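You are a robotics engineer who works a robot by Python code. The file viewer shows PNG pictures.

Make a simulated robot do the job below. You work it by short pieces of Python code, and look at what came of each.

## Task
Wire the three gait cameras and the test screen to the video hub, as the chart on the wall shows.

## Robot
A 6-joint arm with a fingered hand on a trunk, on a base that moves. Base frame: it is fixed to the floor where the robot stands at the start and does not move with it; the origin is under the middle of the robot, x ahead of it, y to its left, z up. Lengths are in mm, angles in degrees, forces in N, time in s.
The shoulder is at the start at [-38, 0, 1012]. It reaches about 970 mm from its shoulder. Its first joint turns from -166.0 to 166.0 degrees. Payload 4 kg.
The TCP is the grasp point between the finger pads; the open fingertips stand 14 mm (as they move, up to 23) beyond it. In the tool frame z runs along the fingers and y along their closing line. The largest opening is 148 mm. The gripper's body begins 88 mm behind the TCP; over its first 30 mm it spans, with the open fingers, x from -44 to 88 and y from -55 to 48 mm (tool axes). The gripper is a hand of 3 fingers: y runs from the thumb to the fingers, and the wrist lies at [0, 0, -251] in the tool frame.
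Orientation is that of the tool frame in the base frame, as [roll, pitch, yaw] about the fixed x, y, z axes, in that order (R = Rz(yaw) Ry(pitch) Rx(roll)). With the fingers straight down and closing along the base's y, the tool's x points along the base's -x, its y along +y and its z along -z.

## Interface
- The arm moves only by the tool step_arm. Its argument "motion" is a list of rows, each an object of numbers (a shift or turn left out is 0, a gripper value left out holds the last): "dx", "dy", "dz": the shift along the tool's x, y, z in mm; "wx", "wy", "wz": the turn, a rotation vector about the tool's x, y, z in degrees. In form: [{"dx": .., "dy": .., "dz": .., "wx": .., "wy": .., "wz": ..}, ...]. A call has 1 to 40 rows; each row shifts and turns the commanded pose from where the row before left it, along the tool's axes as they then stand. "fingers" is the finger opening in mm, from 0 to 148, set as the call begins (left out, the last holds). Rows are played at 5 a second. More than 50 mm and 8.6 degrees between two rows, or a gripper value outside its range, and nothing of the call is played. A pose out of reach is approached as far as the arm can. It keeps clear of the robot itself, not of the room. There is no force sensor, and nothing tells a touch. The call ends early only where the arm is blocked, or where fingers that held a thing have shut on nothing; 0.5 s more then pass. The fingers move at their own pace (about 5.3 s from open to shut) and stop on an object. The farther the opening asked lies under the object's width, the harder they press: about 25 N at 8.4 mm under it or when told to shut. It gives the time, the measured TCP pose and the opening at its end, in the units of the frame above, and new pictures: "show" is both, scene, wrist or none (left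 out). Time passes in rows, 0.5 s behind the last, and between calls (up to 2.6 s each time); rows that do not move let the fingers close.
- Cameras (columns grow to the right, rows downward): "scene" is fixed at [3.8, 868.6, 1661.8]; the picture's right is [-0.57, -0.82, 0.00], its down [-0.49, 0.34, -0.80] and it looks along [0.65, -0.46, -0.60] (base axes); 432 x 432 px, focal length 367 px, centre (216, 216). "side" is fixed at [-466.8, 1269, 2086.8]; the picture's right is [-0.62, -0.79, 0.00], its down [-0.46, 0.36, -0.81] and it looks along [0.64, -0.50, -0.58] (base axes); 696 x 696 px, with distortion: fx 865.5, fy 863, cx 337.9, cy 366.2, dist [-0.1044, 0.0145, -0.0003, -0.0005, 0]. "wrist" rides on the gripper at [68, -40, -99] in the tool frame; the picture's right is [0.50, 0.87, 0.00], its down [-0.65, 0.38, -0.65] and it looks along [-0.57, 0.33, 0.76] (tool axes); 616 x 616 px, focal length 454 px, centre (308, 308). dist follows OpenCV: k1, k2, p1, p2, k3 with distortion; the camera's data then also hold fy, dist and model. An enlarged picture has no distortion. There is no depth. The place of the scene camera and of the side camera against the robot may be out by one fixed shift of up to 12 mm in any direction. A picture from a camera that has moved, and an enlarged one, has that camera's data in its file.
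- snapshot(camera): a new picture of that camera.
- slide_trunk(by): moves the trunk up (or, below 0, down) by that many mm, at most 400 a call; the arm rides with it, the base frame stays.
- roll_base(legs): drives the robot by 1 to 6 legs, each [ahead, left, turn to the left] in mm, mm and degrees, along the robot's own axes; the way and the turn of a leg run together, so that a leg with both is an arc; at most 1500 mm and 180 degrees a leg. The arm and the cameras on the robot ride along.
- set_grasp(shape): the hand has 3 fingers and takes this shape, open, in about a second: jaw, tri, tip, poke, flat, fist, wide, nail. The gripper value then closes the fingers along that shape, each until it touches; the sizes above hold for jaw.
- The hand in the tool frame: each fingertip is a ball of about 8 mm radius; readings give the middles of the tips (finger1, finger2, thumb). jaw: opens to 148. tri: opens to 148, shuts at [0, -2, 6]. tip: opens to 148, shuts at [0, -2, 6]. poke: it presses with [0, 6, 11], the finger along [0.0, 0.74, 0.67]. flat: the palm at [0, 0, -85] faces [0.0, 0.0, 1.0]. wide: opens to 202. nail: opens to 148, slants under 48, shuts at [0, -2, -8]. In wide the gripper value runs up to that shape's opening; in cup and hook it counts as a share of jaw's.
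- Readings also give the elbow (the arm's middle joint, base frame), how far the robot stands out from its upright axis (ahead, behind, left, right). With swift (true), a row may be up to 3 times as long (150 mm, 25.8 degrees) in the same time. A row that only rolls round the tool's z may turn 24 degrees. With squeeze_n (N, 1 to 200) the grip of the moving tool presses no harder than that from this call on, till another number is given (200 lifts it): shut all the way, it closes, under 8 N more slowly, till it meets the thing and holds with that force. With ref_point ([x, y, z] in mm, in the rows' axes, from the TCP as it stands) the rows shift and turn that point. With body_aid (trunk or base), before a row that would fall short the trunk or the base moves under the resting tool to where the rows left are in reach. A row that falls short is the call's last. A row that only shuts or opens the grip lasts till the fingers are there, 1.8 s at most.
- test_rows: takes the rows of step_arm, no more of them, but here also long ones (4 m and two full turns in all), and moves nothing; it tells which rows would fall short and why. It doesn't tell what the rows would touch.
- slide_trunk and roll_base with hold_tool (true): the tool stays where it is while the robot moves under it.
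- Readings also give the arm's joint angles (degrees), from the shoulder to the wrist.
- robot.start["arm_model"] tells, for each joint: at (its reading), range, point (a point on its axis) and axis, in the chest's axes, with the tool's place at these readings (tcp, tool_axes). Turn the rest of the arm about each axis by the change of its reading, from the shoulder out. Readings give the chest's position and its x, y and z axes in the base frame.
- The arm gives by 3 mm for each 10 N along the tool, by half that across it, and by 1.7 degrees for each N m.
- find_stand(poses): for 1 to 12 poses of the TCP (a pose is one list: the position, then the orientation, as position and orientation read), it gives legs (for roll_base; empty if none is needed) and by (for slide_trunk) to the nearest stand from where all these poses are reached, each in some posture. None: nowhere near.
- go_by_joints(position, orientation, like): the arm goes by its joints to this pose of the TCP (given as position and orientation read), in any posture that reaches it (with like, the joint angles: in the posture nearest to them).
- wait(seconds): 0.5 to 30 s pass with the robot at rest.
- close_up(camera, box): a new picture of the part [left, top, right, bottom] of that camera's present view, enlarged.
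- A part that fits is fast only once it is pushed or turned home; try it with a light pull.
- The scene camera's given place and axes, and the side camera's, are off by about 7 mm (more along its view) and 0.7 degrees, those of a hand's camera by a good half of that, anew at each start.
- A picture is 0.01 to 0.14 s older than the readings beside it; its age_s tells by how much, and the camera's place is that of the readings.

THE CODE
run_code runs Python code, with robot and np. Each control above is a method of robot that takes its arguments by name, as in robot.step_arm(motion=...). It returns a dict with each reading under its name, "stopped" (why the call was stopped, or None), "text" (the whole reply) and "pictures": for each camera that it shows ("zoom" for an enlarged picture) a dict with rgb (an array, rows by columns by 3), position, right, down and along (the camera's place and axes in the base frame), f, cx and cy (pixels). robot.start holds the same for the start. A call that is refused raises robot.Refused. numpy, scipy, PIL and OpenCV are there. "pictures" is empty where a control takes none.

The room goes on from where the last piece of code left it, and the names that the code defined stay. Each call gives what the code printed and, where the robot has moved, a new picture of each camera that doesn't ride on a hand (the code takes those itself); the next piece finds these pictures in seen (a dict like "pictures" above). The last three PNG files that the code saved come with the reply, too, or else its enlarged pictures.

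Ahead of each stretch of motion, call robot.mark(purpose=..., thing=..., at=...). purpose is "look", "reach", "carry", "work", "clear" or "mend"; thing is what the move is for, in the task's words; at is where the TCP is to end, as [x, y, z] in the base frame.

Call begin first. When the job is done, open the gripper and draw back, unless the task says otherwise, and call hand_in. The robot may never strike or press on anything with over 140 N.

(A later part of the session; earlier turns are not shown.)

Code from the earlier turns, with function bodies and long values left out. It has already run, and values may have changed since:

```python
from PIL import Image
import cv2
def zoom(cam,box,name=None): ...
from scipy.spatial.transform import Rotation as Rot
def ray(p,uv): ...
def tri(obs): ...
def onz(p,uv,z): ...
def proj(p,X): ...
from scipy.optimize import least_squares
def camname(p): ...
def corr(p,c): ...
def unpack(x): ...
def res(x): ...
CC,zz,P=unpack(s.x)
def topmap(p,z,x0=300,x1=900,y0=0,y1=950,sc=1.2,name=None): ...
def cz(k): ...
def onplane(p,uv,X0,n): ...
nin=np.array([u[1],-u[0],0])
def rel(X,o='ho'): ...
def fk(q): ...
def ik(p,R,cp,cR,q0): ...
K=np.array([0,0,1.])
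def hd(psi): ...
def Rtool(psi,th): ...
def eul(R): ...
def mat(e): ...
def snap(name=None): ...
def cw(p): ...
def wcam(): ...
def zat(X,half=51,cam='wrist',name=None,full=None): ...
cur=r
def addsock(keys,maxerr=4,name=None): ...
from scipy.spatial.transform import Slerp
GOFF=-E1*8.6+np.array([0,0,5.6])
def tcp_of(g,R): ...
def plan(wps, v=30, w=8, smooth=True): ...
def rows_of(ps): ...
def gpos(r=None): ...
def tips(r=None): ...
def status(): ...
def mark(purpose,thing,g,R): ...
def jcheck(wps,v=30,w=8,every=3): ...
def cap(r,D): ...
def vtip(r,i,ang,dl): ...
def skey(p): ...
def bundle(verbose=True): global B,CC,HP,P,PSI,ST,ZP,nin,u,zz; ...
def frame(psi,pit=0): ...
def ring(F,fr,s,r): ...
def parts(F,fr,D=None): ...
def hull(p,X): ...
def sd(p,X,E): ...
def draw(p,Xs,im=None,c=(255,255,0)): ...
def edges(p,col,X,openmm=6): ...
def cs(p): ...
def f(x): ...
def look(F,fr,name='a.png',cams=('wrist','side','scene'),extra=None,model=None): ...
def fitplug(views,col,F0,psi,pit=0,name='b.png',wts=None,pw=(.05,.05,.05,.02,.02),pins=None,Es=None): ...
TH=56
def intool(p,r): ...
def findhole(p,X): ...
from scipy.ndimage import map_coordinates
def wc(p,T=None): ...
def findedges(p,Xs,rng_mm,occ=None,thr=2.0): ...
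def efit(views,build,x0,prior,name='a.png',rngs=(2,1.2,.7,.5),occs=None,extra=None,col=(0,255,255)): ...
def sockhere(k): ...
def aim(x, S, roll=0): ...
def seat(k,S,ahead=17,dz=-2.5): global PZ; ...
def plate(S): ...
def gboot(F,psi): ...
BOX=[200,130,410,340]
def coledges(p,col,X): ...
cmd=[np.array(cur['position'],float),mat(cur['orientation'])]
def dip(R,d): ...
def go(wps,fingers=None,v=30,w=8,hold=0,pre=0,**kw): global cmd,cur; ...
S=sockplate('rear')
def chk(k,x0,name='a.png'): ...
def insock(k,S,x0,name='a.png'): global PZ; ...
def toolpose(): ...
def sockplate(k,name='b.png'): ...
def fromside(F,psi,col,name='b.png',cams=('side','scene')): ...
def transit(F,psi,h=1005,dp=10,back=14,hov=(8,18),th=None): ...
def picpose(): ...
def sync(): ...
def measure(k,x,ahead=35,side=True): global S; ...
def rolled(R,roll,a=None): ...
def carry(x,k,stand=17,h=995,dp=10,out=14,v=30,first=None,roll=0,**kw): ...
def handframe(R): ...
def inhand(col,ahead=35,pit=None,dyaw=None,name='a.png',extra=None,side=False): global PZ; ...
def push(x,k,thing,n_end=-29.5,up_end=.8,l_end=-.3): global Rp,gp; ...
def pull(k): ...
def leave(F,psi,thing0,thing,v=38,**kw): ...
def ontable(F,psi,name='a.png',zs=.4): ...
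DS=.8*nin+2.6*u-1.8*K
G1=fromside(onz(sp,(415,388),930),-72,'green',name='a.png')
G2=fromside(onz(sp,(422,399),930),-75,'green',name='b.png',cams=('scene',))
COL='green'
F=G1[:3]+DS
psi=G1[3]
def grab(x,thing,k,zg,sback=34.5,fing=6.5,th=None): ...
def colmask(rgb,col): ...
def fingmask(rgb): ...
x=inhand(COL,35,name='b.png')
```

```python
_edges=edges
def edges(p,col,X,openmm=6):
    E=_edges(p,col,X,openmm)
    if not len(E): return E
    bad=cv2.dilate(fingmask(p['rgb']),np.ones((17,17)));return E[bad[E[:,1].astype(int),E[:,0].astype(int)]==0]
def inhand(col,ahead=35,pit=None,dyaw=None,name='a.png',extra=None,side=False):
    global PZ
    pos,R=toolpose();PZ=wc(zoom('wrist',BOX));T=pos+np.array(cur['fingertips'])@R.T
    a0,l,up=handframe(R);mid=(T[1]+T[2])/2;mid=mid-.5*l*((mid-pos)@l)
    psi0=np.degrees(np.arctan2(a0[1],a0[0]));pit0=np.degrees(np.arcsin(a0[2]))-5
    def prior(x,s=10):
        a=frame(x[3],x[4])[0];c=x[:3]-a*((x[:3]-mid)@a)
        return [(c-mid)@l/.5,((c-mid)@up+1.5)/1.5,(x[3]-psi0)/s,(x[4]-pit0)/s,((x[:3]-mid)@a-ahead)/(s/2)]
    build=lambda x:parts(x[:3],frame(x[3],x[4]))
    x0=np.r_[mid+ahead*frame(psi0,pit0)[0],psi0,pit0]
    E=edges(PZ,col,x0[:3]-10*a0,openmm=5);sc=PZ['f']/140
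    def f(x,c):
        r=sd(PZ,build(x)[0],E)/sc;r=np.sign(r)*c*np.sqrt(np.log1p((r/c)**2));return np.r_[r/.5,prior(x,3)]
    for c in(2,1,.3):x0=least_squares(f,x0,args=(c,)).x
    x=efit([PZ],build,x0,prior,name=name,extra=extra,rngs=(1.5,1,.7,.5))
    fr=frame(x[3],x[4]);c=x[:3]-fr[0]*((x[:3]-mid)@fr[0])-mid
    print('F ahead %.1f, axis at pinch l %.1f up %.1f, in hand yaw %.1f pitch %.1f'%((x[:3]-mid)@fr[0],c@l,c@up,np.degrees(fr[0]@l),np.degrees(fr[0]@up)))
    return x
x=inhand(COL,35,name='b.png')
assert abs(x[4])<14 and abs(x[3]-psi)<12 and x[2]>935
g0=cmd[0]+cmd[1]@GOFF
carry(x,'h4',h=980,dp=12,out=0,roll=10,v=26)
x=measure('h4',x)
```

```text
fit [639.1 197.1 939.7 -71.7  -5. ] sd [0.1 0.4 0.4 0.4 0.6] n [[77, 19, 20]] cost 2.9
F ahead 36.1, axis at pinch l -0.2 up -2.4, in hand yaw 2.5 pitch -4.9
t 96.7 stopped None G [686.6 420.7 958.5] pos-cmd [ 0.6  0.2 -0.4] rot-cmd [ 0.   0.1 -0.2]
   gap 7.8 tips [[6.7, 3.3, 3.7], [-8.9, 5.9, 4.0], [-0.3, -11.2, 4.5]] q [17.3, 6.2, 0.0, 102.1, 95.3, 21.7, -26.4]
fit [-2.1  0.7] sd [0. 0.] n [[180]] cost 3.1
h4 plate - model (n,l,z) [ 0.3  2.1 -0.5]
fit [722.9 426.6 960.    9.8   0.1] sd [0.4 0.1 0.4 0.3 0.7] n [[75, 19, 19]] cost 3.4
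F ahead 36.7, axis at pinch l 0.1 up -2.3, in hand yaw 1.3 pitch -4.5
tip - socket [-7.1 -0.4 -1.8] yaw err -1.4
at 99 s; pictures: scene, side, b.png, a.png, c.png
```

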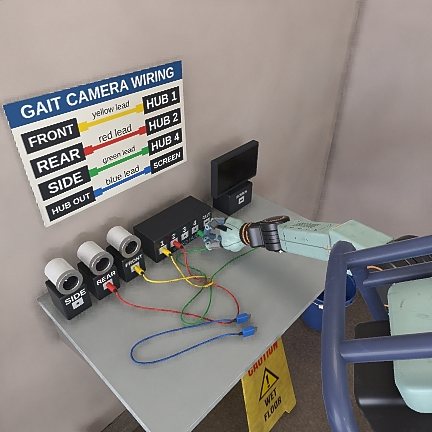

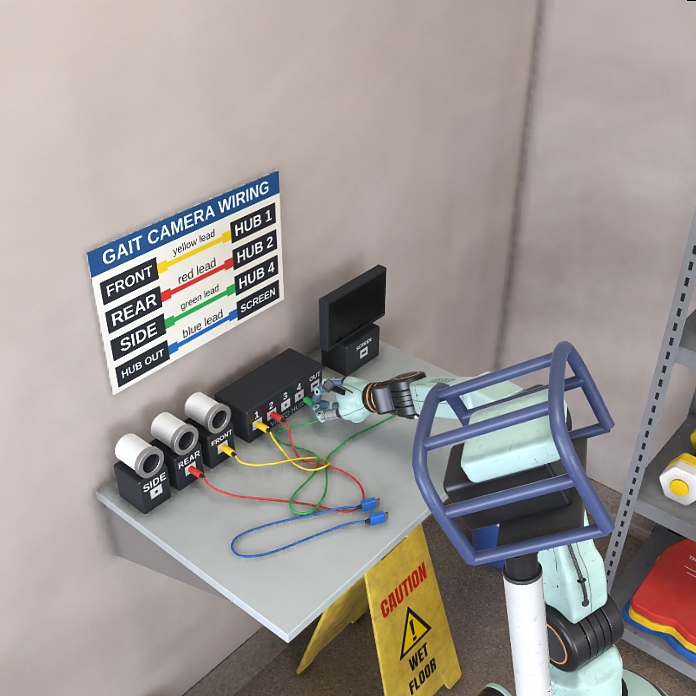

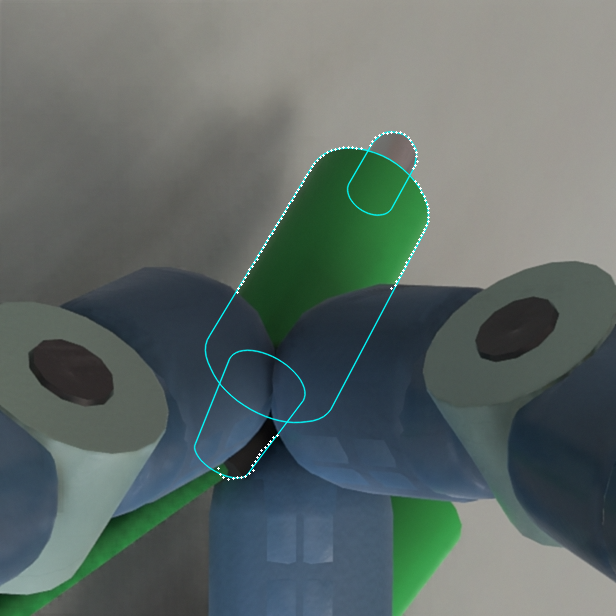

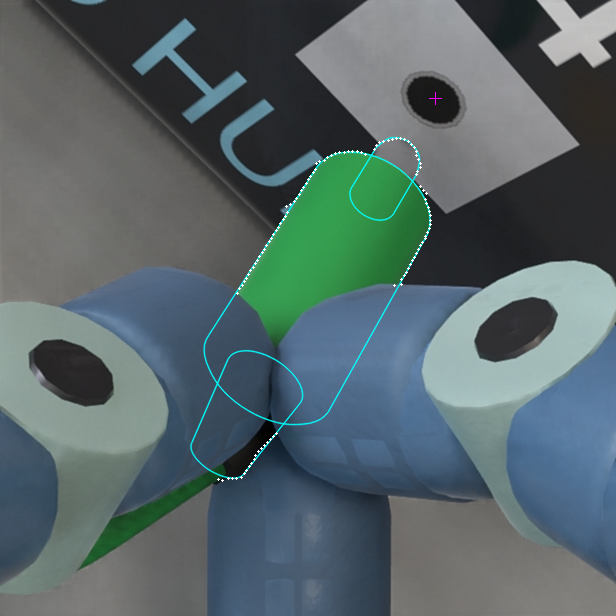

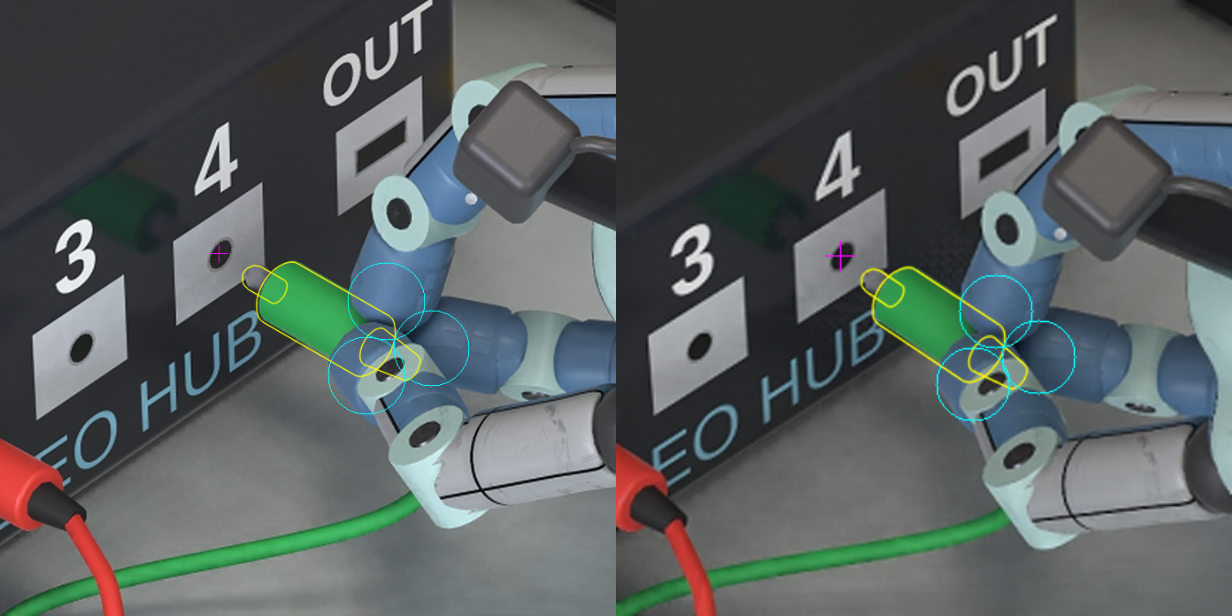

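```python
x=measure('h4',x,side=False)
push(x,'h4','green lead plug into HUB 4');look(P['h4'],frame(PSI),name='c.png',cams=('side','scene'));
```

```text
fit [-2.1  0.7] sd [0. 0.] n [[180]] cost 3.1
h4 plate - model (n,l,z) [ 0.3  2.1 -0.5]
fit [723.  426.8 959.7  10.1  -0.3] sd [0.4 0.1 0.4 0.3 0.7] n [[74, 17, 19]] cost 3.1
F ahead 36.8, axis at pinch l 0.1 up -2.3, in hand yaw 1.5 pitch -5.1
tip - socket [-7.  -0.2 -2.2] yaw err -1.1
entry G [-37.5   0.2  -1. ]
t 102.7 stopped None G [706.9 422.5 962.8] pos-cmd [-3.  -1.1  0.2] rot-cmd [-0.3  0.1  0.1]
   gap 8.2 tips [[6.0, 3.8, 4.2], [-9.1, 5.0, 4.8], [-1.0, -10.0, 5.1]] q [17.7, 9.3, 0.0, 97.1, 91.0, 23.8, -23.2]
fit [-1.6  0. ] sd [0.1 0. ] n [[113]] cost 0.9
h4 plate - model (n,l,z) [ 0.6  1.5 -0. ]
fit [-0.1  0.5 -1.2 -0.2 -0.1] sd [0.5 0.5 1.2 0.1 0.4] n [[73, 0, 25]] cost 3.1
OUT by -0.1 yaw 0.5 pitch -1.2 give [-3.2 -0.5  0.2] tips [[-26.8, -4.3, 14.3], [-32.4, -9.8, 1.4], [-32.2, 6.8, 5.1]]
at 103 s; pictures: scene, side, a.png, c.png
```

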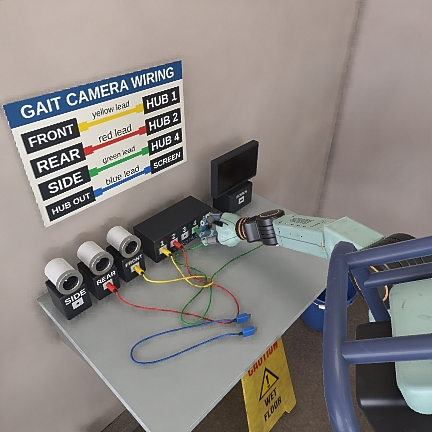

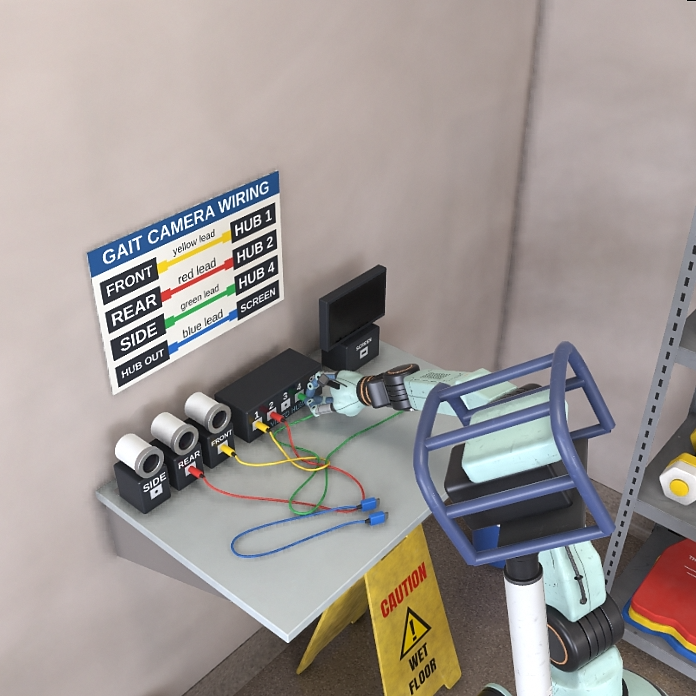

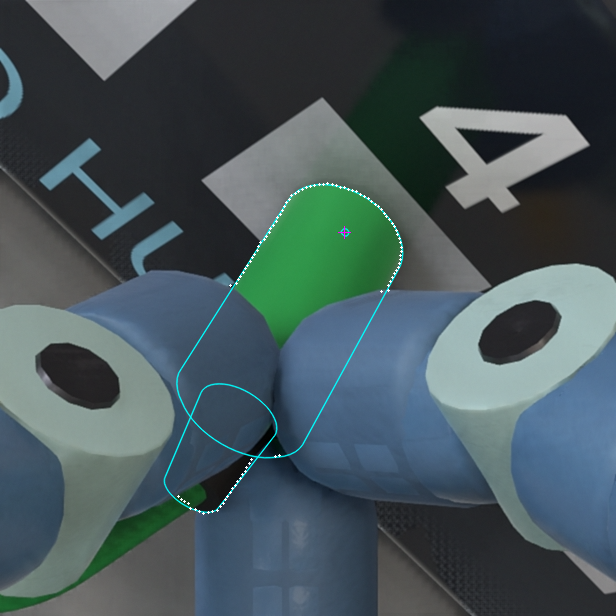

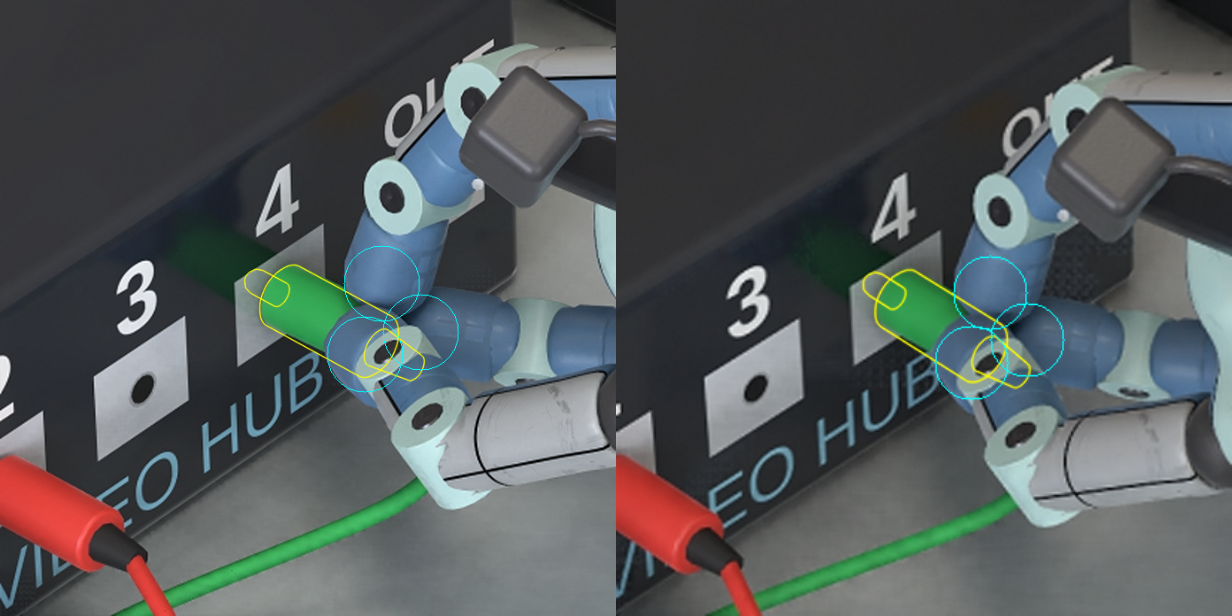

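```python
pull('h4')
F=G2[:3]+DS;psi=G2[3]
leave(F,psi,'green lead plug in HUB 4','second green lead plug',dp=14,h=995,hov=(10,24))
snap('b.png')
ontable(F,psi,zs=3,name=None);x=ontable(F,psi)
```

```text
t 103.7 stopped None G [702.8 423.4 962.5] pos-cmd [0.3 1.2 0.6] rot-cmd [-0.2 -0.1  0.1]
   gap 7.6 tips [[6.0, 3.8, 4.2], [-8.6, 6.6, 5.6], [-1.0, -10.0, 5.1]] q [17.7, 8.8, 0.0, 98.1, 92.5, 23.9, -24.7]
fit [-1.2  1.1] sd [0.1 0. ] n [[128]] cost 2.6
h4 plate - model (n,l,z) [-0.3  1.4 -0.8]
fit [ 0.1  0.1 -0.8 -0.1 -0.1] sd [0.5 0.5 1.5 0.1 0.3] n [[81, 0, 15]] cost 1.9
OUT by 0.1 yaw 0.1 pitch -0.8 give [0.5 1.1 0.6] tips [[-29.8, -2.7, 14.9], [-34.1, -9.4, 2.3], [-35.2, 8.5, 5.6]]
t 104.5 stopped None G [702.3 423.2 962.7] pos-cmd [-0.2  1.1  0.8] rot-cmd [-0.3 -0.1  0.2]
   gap 13.8 tips [[12.5, 8.4, 5.4], [-12.7, 7.1, 5.2], [0.4, -14.8, 6.5]] q [17.7, 8.7, 0.0, 98.2, 92.5, 24.0, -24.8]
t 107.9 stopped None G [594.1 244.4 948.8] pos-cmd [ 0.5  0.5 -1.1] rot-cmd [-0.  -0.1  0.1]
   gap 13.8 tips [[14.2, 8.1, 5.4], [-12.7, 7.1, 5.2], [0.4, -14.8, 6.5]] q [5.5, 19.3, 0.0, 78.3, -56.8, 77.2, 167.3]
fit [596.7 195.8 926.6 -83.4  -0.2] sd [0.3 0.7 0.7 0.5 0.7] n [[113, 22, 0]] cost 1.7
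fit [597.6 197.9 928.6 -83.6  -0.1] sd [0.2 0.4 0.4 0.5 0.7] n [[113, 23, 1]] cost 4.9
at 108 s; pictures: scene, side, c.png, b.png, a.png
```

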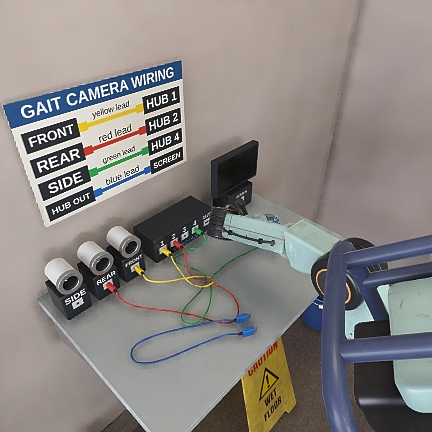

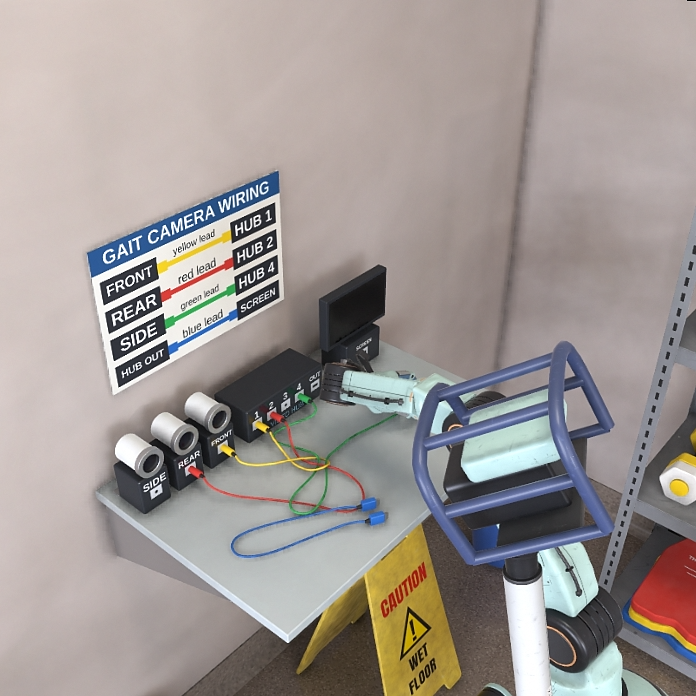

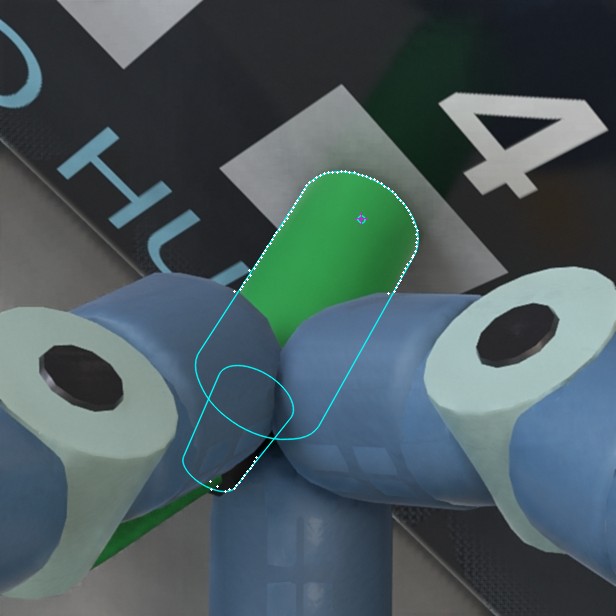

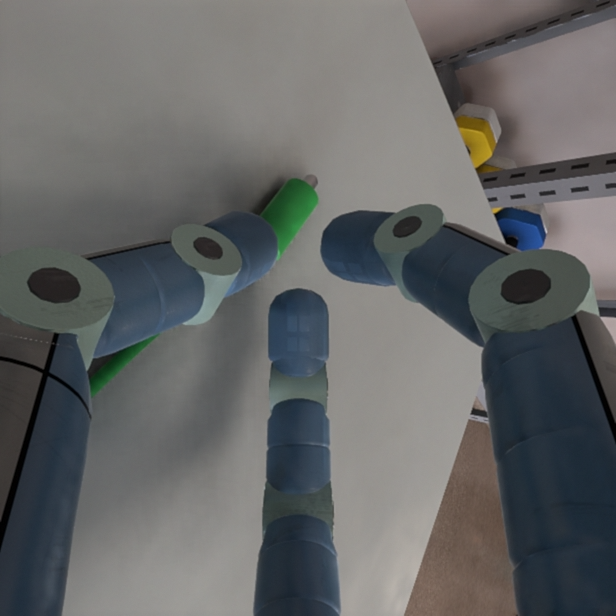

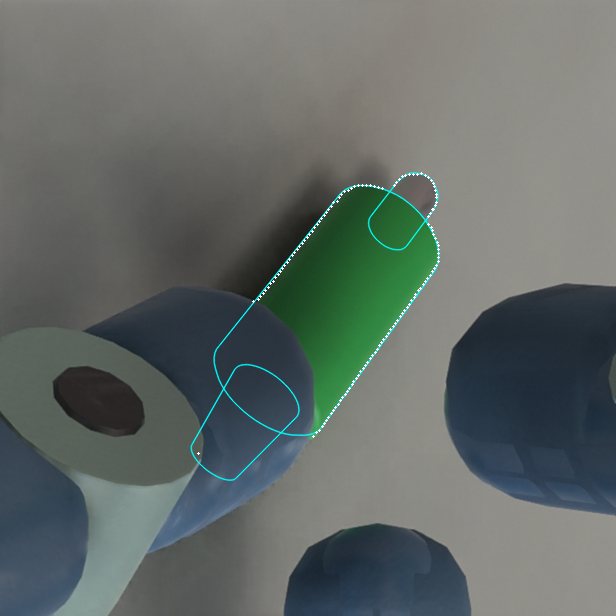

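```python
x[:2]=[597.3,197.3]
x=grab(x,'second green lead plug to SIDE','side',925.3)
Image.fromarray(topmap(cs(zoom('side',[130,340,420,630])),930,x0=330,x1=780,y0=250,y1=880,sc=1.6)).save('b.png')
zoom('side',[250,390,390,530],'c.png');
```

```text
t 109.4 stopped None G [592.6 232.8 927.7] pos-cmd [-1.   1.3  2. ] rot-cmd [-0.1 -0.4  0. ]
   gap 14.7 tips [[14.2, 8.1, 5.4], [-12.6, 8.2, 6.4], [-0.9, -14.3, 5.0]] q [6.8, 20.1, 0.0, 80.8, -57.7, 74.3, 169.6]
t 110.4 stopped None G [593.7 231.9 925.5] pos-cmd [0.2 0.3 0.2] rot-cmd [-0.  -0.2 -0. ]
   gap 10.3 tips [[6.6, 3.5, 3.8], [-7.8, 6.9, 5.1], [-0.4, -11.1, 4.8]] q [6.8, 20.3, 0.0, 80.8, -57.6, 74.2, 169.6]
[[594.8 224.5 939.9]
 [584.2 228.2 930.2]
 [603.2 232.1 928.3]]
t 111.5 stopped None G [592.4 242.1 940.5] pos-cmd [ 0.1  0.5 -0.8] rot-cmd [ 0.1 -0.1  0. ]
   gap 9.3 tips [[7.4, 3.3, 4.7], [-7.8, 6.9, 5.1], [-0.4, -11.1, 4.8]] q [5.7, 19.4, 0.0, 79.5, -57.0, 76.2, 168.2]
fit [597.  205.2 937.7 -82.4  -7.2] sd [0.2 0.4 0.4 0.4 0.6] n [[72, 17, 20]] cost 2.2
F ahead 35.8, axis at pinch l -0.1 up -2.4, in hand yaw 1.1 pitch -7.1
at 112 s; pictures: scene, side, a.png, b.png, c.png
```

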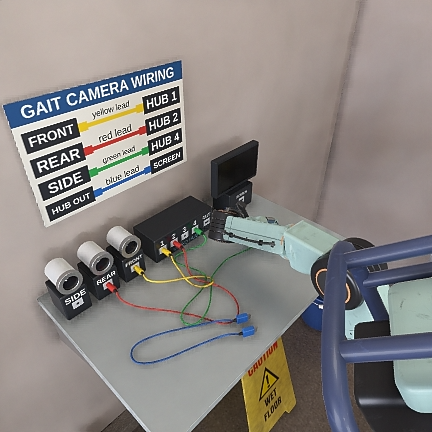

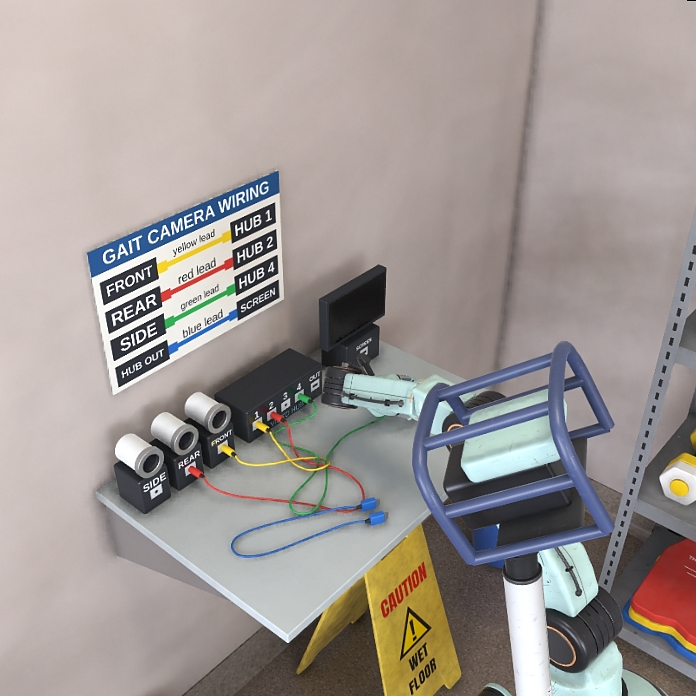

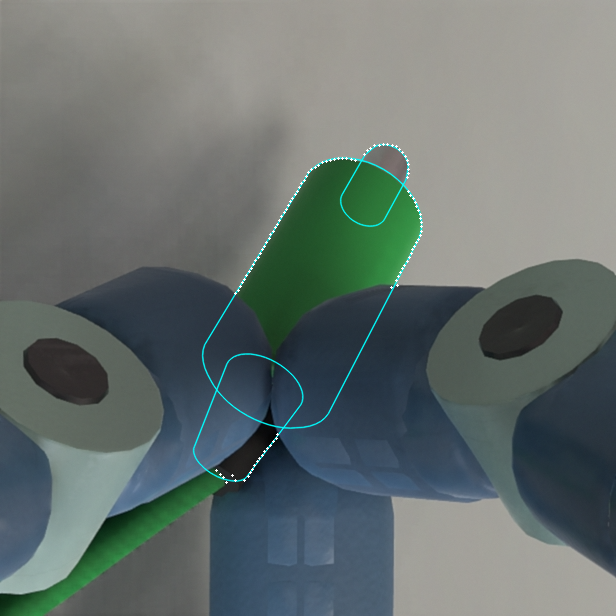

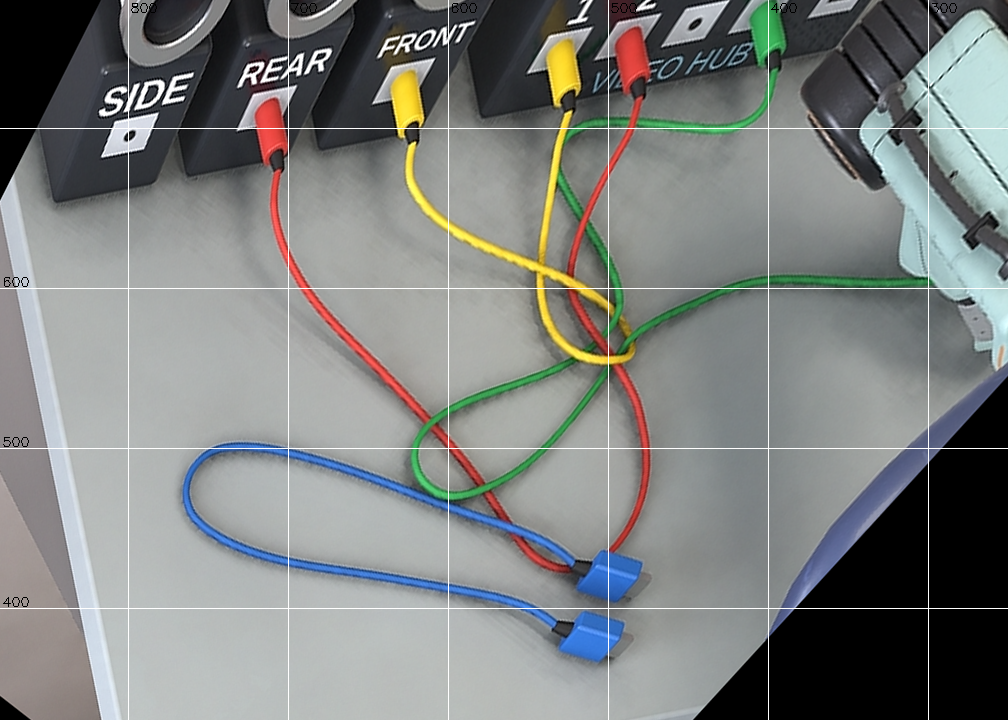

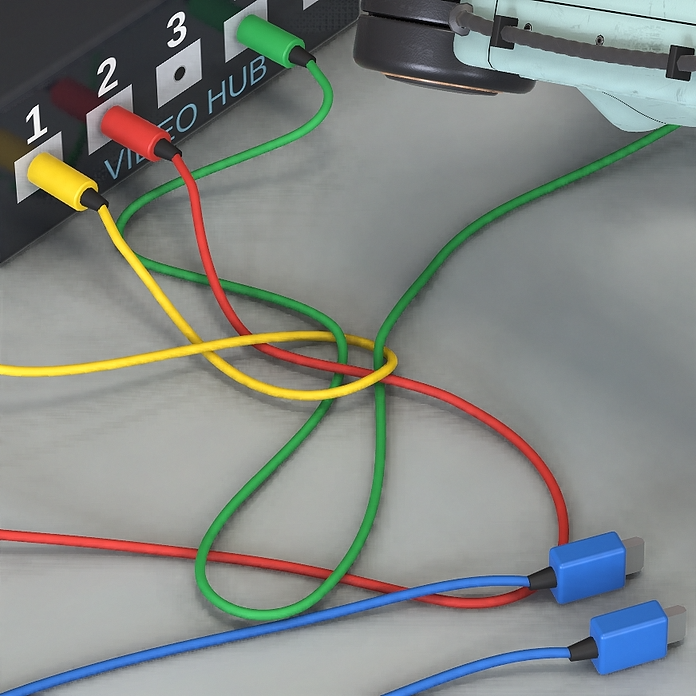

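```python
gh,Rh=aim(x,P['side']+DS,0);Rh=Rot.from_euler('z',-4,degrees=True).as_matrix()@Rh
g1=gh-18*nin;g0=cmd[0]+cmd[1]@GOFF;sl=Slerp([0,1],Rot.from_matrix([cmd[1],Rh]));Q=lambda t,d:dip(sl(t).as_matrix(),d)
wps=[([610,275,985],Q(.2,3)),([645,380,1050],Q(.6,5)),([640,500,1070],Q(.9,5)),([615,640,1045],Q(1,5)),([595,760,990],Q(1,3)),(g1-8*nin+[0,0,3],Rh),(g1,Rh)]
jcheck(wps,v=30,w=7,every=3)
go(wps,v=30,w=7,hold=1)
x=measure('side',x)
```

```text
0 [  5.3  17.7  80.7 -57.3  73.9 166.3] 0.0
3 [  3.3   7.8  87.1 -56.8  59.1 154.5] 0.0
6 [  1.5   1.4  90.2 -52.7  44.6 139.8] 0.0
9 [ -1.1  -3.1  93.2 -43.8  31.2 122.6] 0.0
12 [ -6.4  -4.5  95.2 -35.6  22.9 108.8] 0.0
15 [-16.9  -2.3  96.  -50.9  24.  124.2] 0.0
18 [-27.1   3.1  95.4 -69.5  28.5 144.9] 0.0
21 [-35.4  11.7  92.1 -83.2  35.  161.5] 0.0
23 [-36.7  17.5  88.5 -89.6  36.4 168.4] 0.0
every row is in reach
fingertips at the last pose, as now bent (base frame): [[617.0, 804.0, 974.0], [613.0, 795.0, 962.0], [611.0, 813.0, 964.0]]
t 116.8 stopped None G [610.7 804.9 961. ] pos-cmd [1.2 0.3 1.5] rot-cmd [-0.   0.1 -0.2]
   gap 5.7 tips [[9.0, 4.9, 5.7], [-9.2, 6.0, 5.6], [-0.3, -11.1, 5.9]] q [-36.8, 17.5, 0.0, 88.1, -88.8, 36.6, 167.6]
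fit [-3.3  1.2] sd [0. 0.] n [[196]] cost 6.3
side plate - model (n,l,z) [ 0.9  3.3 -1. ]
fit [647.1 808.2 963.9   5.    5. ] sd [0.6 0.5 0.8 1.  1.3] n [[20, 5, 6]] cost 2.7
F ahead 35.0, axis at pinch l 0.2 up -2.8, in hand yaw -0.3 pitch -1.9
tip - socket [-8.1 -5.1  3.4] yaw err -6.2
at 117 s; pictures: scene, side, a.png, c.png
```

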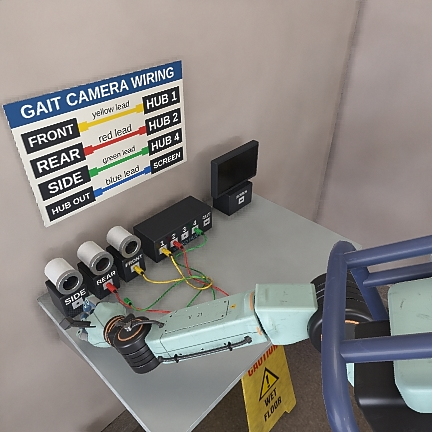

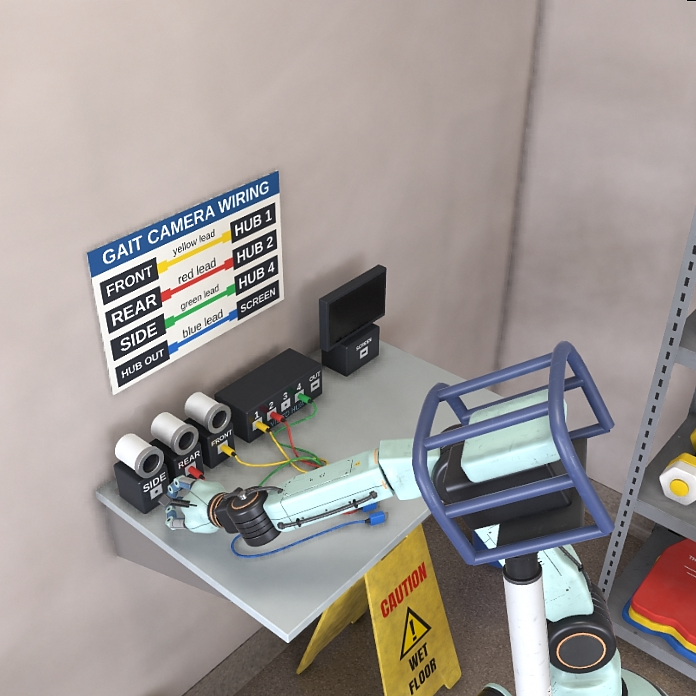

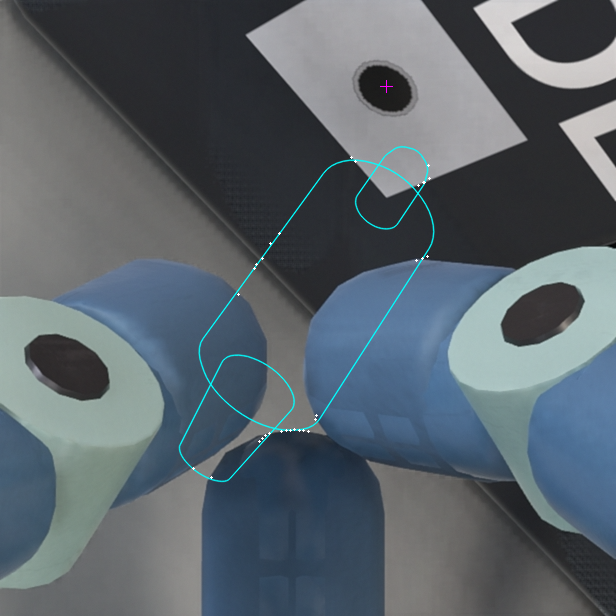

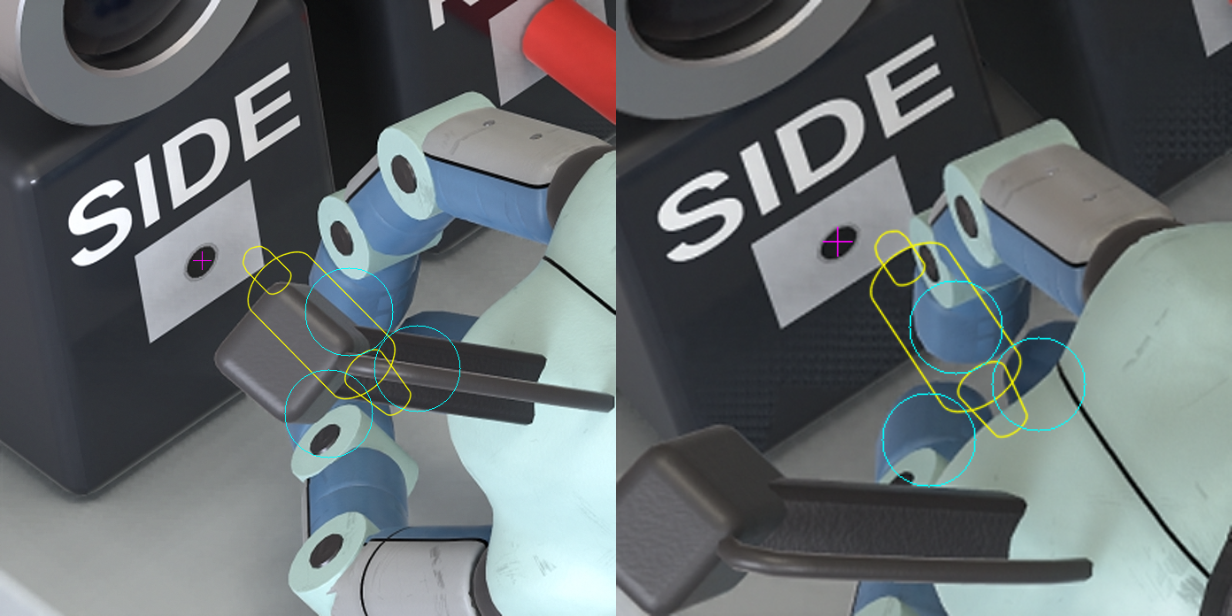

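```python
snap('a.png');ZC=zoom('scene',[90,220,230,360],'b.png');zoom('side',[180,390,340,550],'c.png');
```

```text
at 117 s; pictures: a.png, b.png, c.png
```

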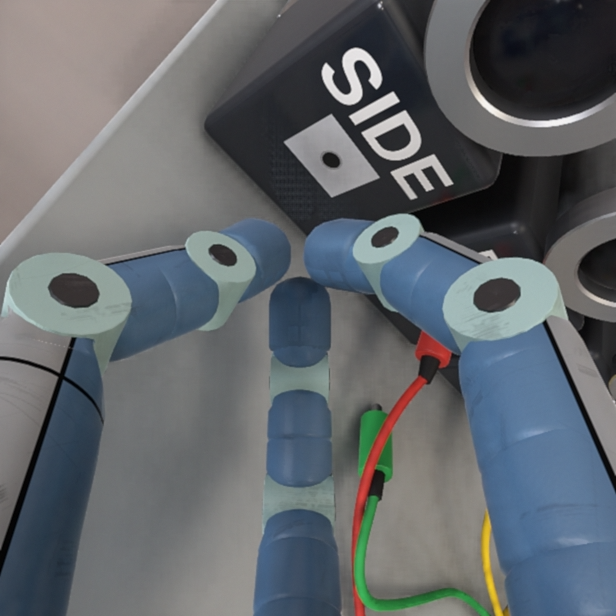

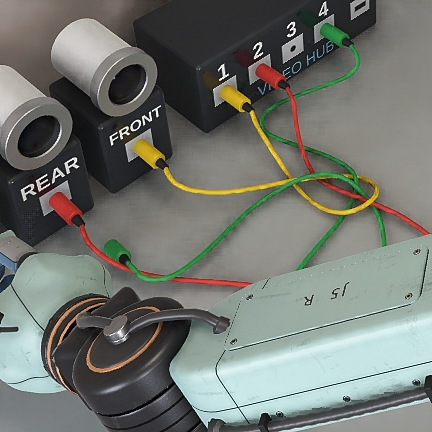

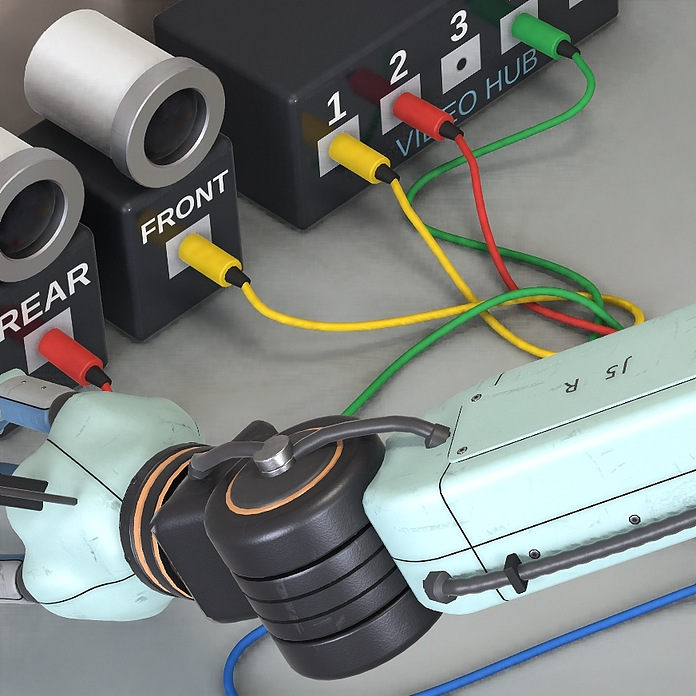

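```python
pw_=wc(zoom('wrist',[290,350,556,616],'b.png'));pc_=cs(zoom('scene',[105,275,165,335],'c.png'));full=wc(snap())
a=onz(full,(376,410),929);b=onz(full,(373,499),929);psi=np.degrees(np.arctan2(*(a-b)[1::-1]));print(a,b,psi)
F=b+37.8*hd(psi)
x=efit([pw_,pc_],lambda x:parts(x[:3],frame(x[3],x[4])),np.r_[F,psi,0],lambda x:[(x[2]-929)/1,x[4]/3],name='a.png',rngs=(3,2,1.2));XG=x
# red lead in 3D: sample the wrist view's red pixels and match them in the scene view
m1=colmask(pw_['rgb'],'red');m2=colmask(pc_['rgb'],'red');dt=cv2.distanceTransform((~m2).astype(np.uint8),cv2.DIST_L2,3)-cv2.distanceTransform(m2.astype(np.uint8),cv2.DIST_L2,3)
fr=np.array(frame(x[3]))
for v in range(90,610,40):
    xs=np.where(m1[v])[0]
    if not len(xs):continue
    zs=np.arange(920,970,.5);X=np.array([onz(pw_,(xs.mean(),v),z) for z in zs]);uv=proj(pc_,X-DS);c=map_coordinates(dt,[uv[:,1],uv[:,0]],order=1,mode='nearest');i=np.argmin(c)
    print(v,X[i],round(c[i],1),'rel plug',fr@(X[i]-x[:3]),'zrange',zs[c<c[i]+1.5][[0,-1]])
```

```text
[636.7 712.4 929. ] [605.3 691.8 929. ] 33.34385264922475
fit [633.4 713.5 931.5  43.1   6.5] sd [0.2 0.1 0.2 0.7 0.6] n [[148, 18, 42], [107, 29, 1]] cost 126.7
90 [636.7 727.1 956.5] -6.3 rel plug [11.7  7.6 25. ] zrange [956. 957.]
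130 [628.2 727.1 953.5] -6.2 rel plug [ 5.5 13.5 22. ] zrange [953.  954.5]
170 [620.7 726.  951. ] -6.4 rel plug [-0.7 17.7 19.5] zrange [950.5 951.5]
210 [614.7 722.9 947.5] -6.2 rel plug [-7.2 19.6 16. ] zrange [947. 948.]
250 [608.7 720.1 945. ] -5.6 rel plug [-13.5  21.6  13.5] zrange [944.  945.5]
290 [603.3 716.2 942.5] -5.9 rel plug [-20.1  22.5  11. ] zrange [942. 943.]
330 [598.3 711.6 939.5] -6.2 rel plug [-26.9  22.5   8. ] zrange [938.5 940. ]
370 [592.6 709.1 939. ] -2.8 rel plug [-32.9  24.6   7.5] zrange [938.5 940. ]
410 [590.2 697.4 931. ] -3.2 rel plug [-42.6  17.7  -0.5] zrange [930. 932.]
450 [586.2 688.9 926. ] -1.9 rel plug [-51.3  14.2  -5.5] zrange [923.5 929.5]
490 [582.7 678.1 920. ] 2.8 rel plug [-61.2   8.7 -11.5] zrange [920.  921.5]
530 [576.5 677.6 923. ] -5.7 rel plug [-66.1  12.6  -8.5] zrange [920. 925.]
570 [571.7 673.8 924.5] -6.6 rel plug [-72.2  13.1  -7. ] zrange [923. 926.]
at 117 s; pictures: b.png, c.png, a.png
```

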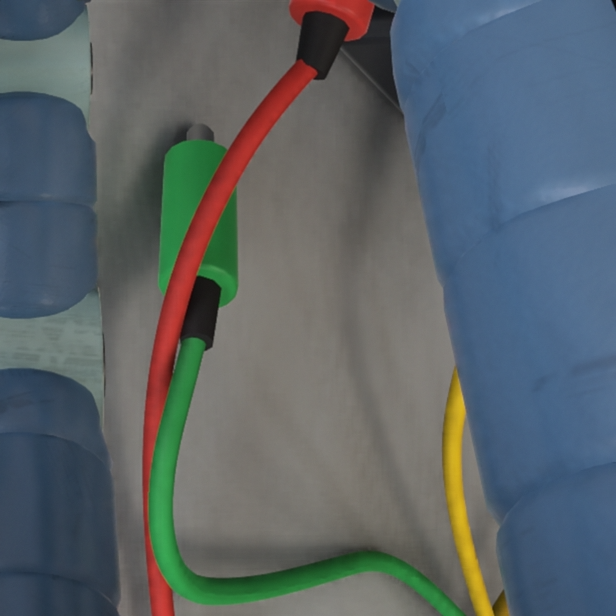

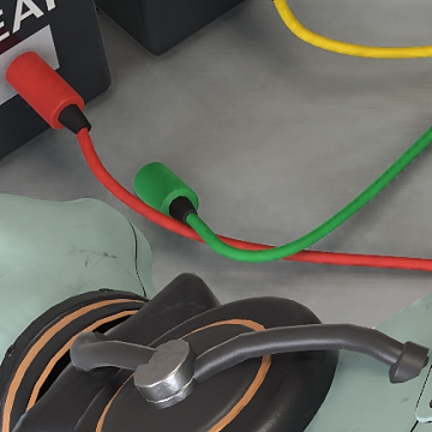

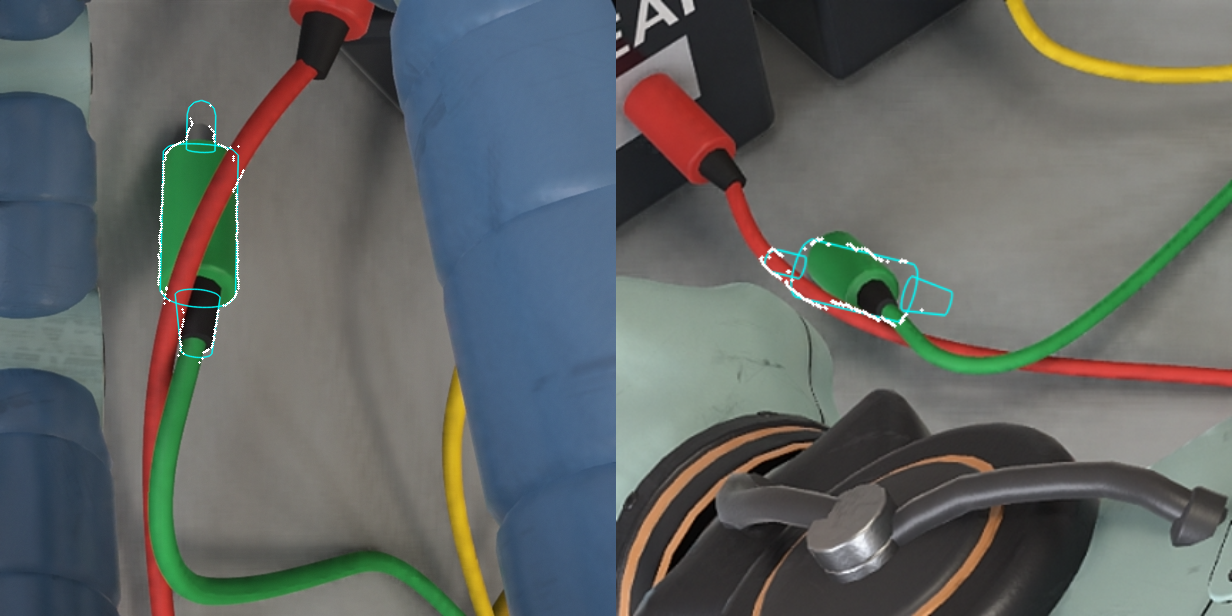

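```python
pc2=dict(pc_);pc2['position']=pc_['position']+(S-P['side'])
b,e=tri([(pw_,(196,342)),(pc2,(189,217))]);a,e2=tri([(pw_,(198,163)),(pc2,(153,182))]);print(b,e,a,e2,np.linalg.norm(a-b))
d=(a-b)/np.linalg.norm(a-b);psi=np.degrees(np.arctan2(d[1],d[0]));pit=np.degrees(np.arcsin(d[2]))
occs=[cv2.dilate(colmask(p['rgb'],'red').astype(np.uint8),np.ones((9,9))) for p in(pw_,pc2)]
XG=efit([pw_,pc2],lambda x:parts(x[:3],frame(x[3],x[4])),np.r_[b+37.8*d,psi,pit],lambda x:[(x[2]-929)/5],name='a.png',rngs=(2,1.2,.8),occs=occs)
fr=np.array(frame(XG[3],XG[4]));print('pinch',XG[:3]-33*fr[0])
for X in [[642,727,961],[628.2,727.1,953.5],[614.7,722.9,947.5],[608.7,720.1,945.],[603.3,716.2,942.5],[598.3,711.6,939.5],[590,700,933],[576.5,677.6,925]]:print(X,fr@(np.array(X)-XG[:3]))
```

```text
[598.6 708.9 943.6] [0.1 0.1] [633.7 708.7 927.8] [0. 0.] 38.52023165295521
fit [633.5 708.9 928.6   0.9 -22.6] sd [0.1 0.1 0.1 0.3 0.2] n [[114, 20, 22], [76, 0, 6]] cost 13.1
pinch [603.  708.5 941.2]
[642, 727, 961] [-4.4 17.9 33.3]
[628.2, 727.1, 953.5] [-14.2  18.2  21.1]
[614.7, 722.9, 947.5] [-24.4  14.2  10.3]
[608.7, 720.1, 945.0] [-29.   11.5   5.7]
[603.3, 716.2, 942.5] [-33.1   7.7   1.3]
[598.3, 711.6, 939.5] [-36.6   3.2  -3.4]
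[590, 700, 933] [-42.   -8.3 -12.7]
[576.5, 677.6, 925] [-51.7 -30.5 -25.4]
at 117 s; pictures: a.png
```

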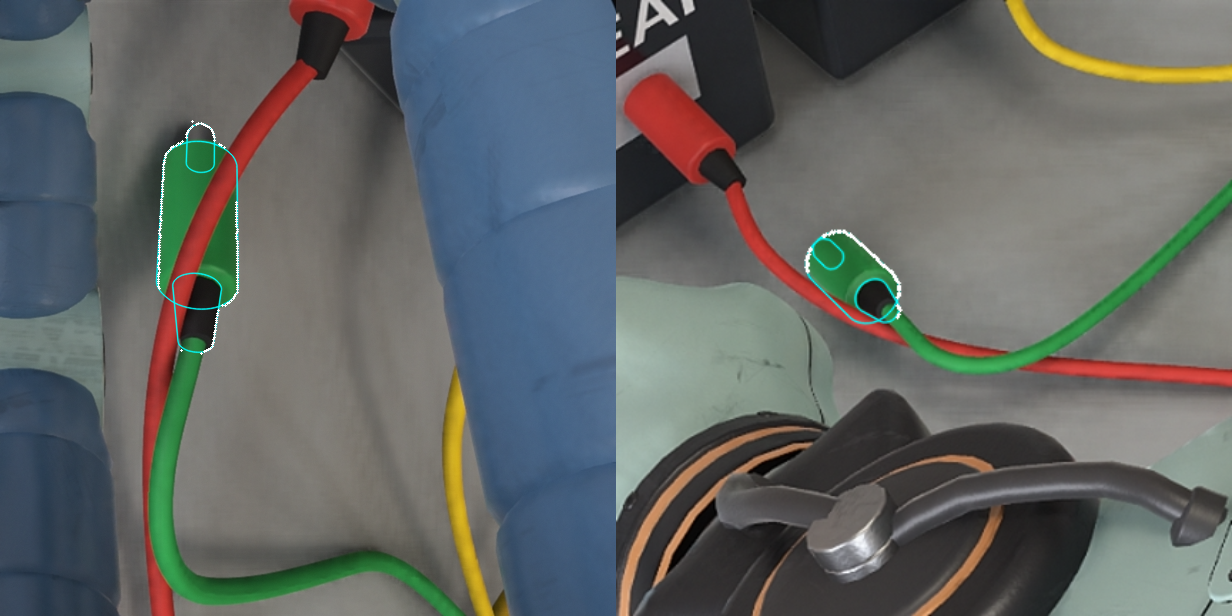

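```python
R=Rtool(2,40);e_=np.cos(np.radians(40))*hd(2)+np.sin(np.radians(40))*K;l_=np.cross(K,hd(2))
th=lambda X:np.array(X,float)-17*l_+1.2*e_
g0=cmd[0]+cmd[1]@GOFF
mark('mend','dropped green lead plug',th([614,725.7,936.5]),R)
sl=Slerp([0,1],Rot.from_matrix([cmd[1],R]))
go([(g0+[-3,-35,30],sl(.5).as_matrix()),(th([619,716,985]),R),(th([621,714.5,960]),R)],fingers=24,v=24)
zoom('wrist',[150,100,450,400],'b.png')
go([(th([621,717,948]),R),(th([620,724,943]),R),(th([617,726,938.5]),R)],v=6)
snap('a.png');zoom('scene',[100,265,170,335],'c.png');print(tips())
```

```text
t 118.6 stopped None G [621.5 699.2 959.3] pos-cmd [-1.   1.7 -1.5] rot-cmd [ 0.  -0.1 -0. ]
   gap 23.5 tips [[16.6, 10.7, 6.0], [-16.9, 10.3, 6.2], [0.1, -19.3, 6.1]] q [-25.8, 15.1, 0.0, 76.5, -37.1, 46.1, 111.3]
t 120.3 stopped None G [620.2 710.1 939.2] pos-cmd [ 1.7  1.1 -0.1] rot-cmd [ 0.  -0.1 -0. ]
   gap 23.4 tips [[16.6, 10.7, 6.0], [-16.9, 10.3, 6.2], [0.0, -19.1, 5.1]] q [-26.8, 16.5, 0.0, 78.1, -39.7, 44.5, 115.0]
[[642.2 709.9 957.1]
 [620.5 692.7 938.1]
 [618.6 726.6 939. ]]
at 120 s; pictures: scene, side, b.png, a.png, c.png
```

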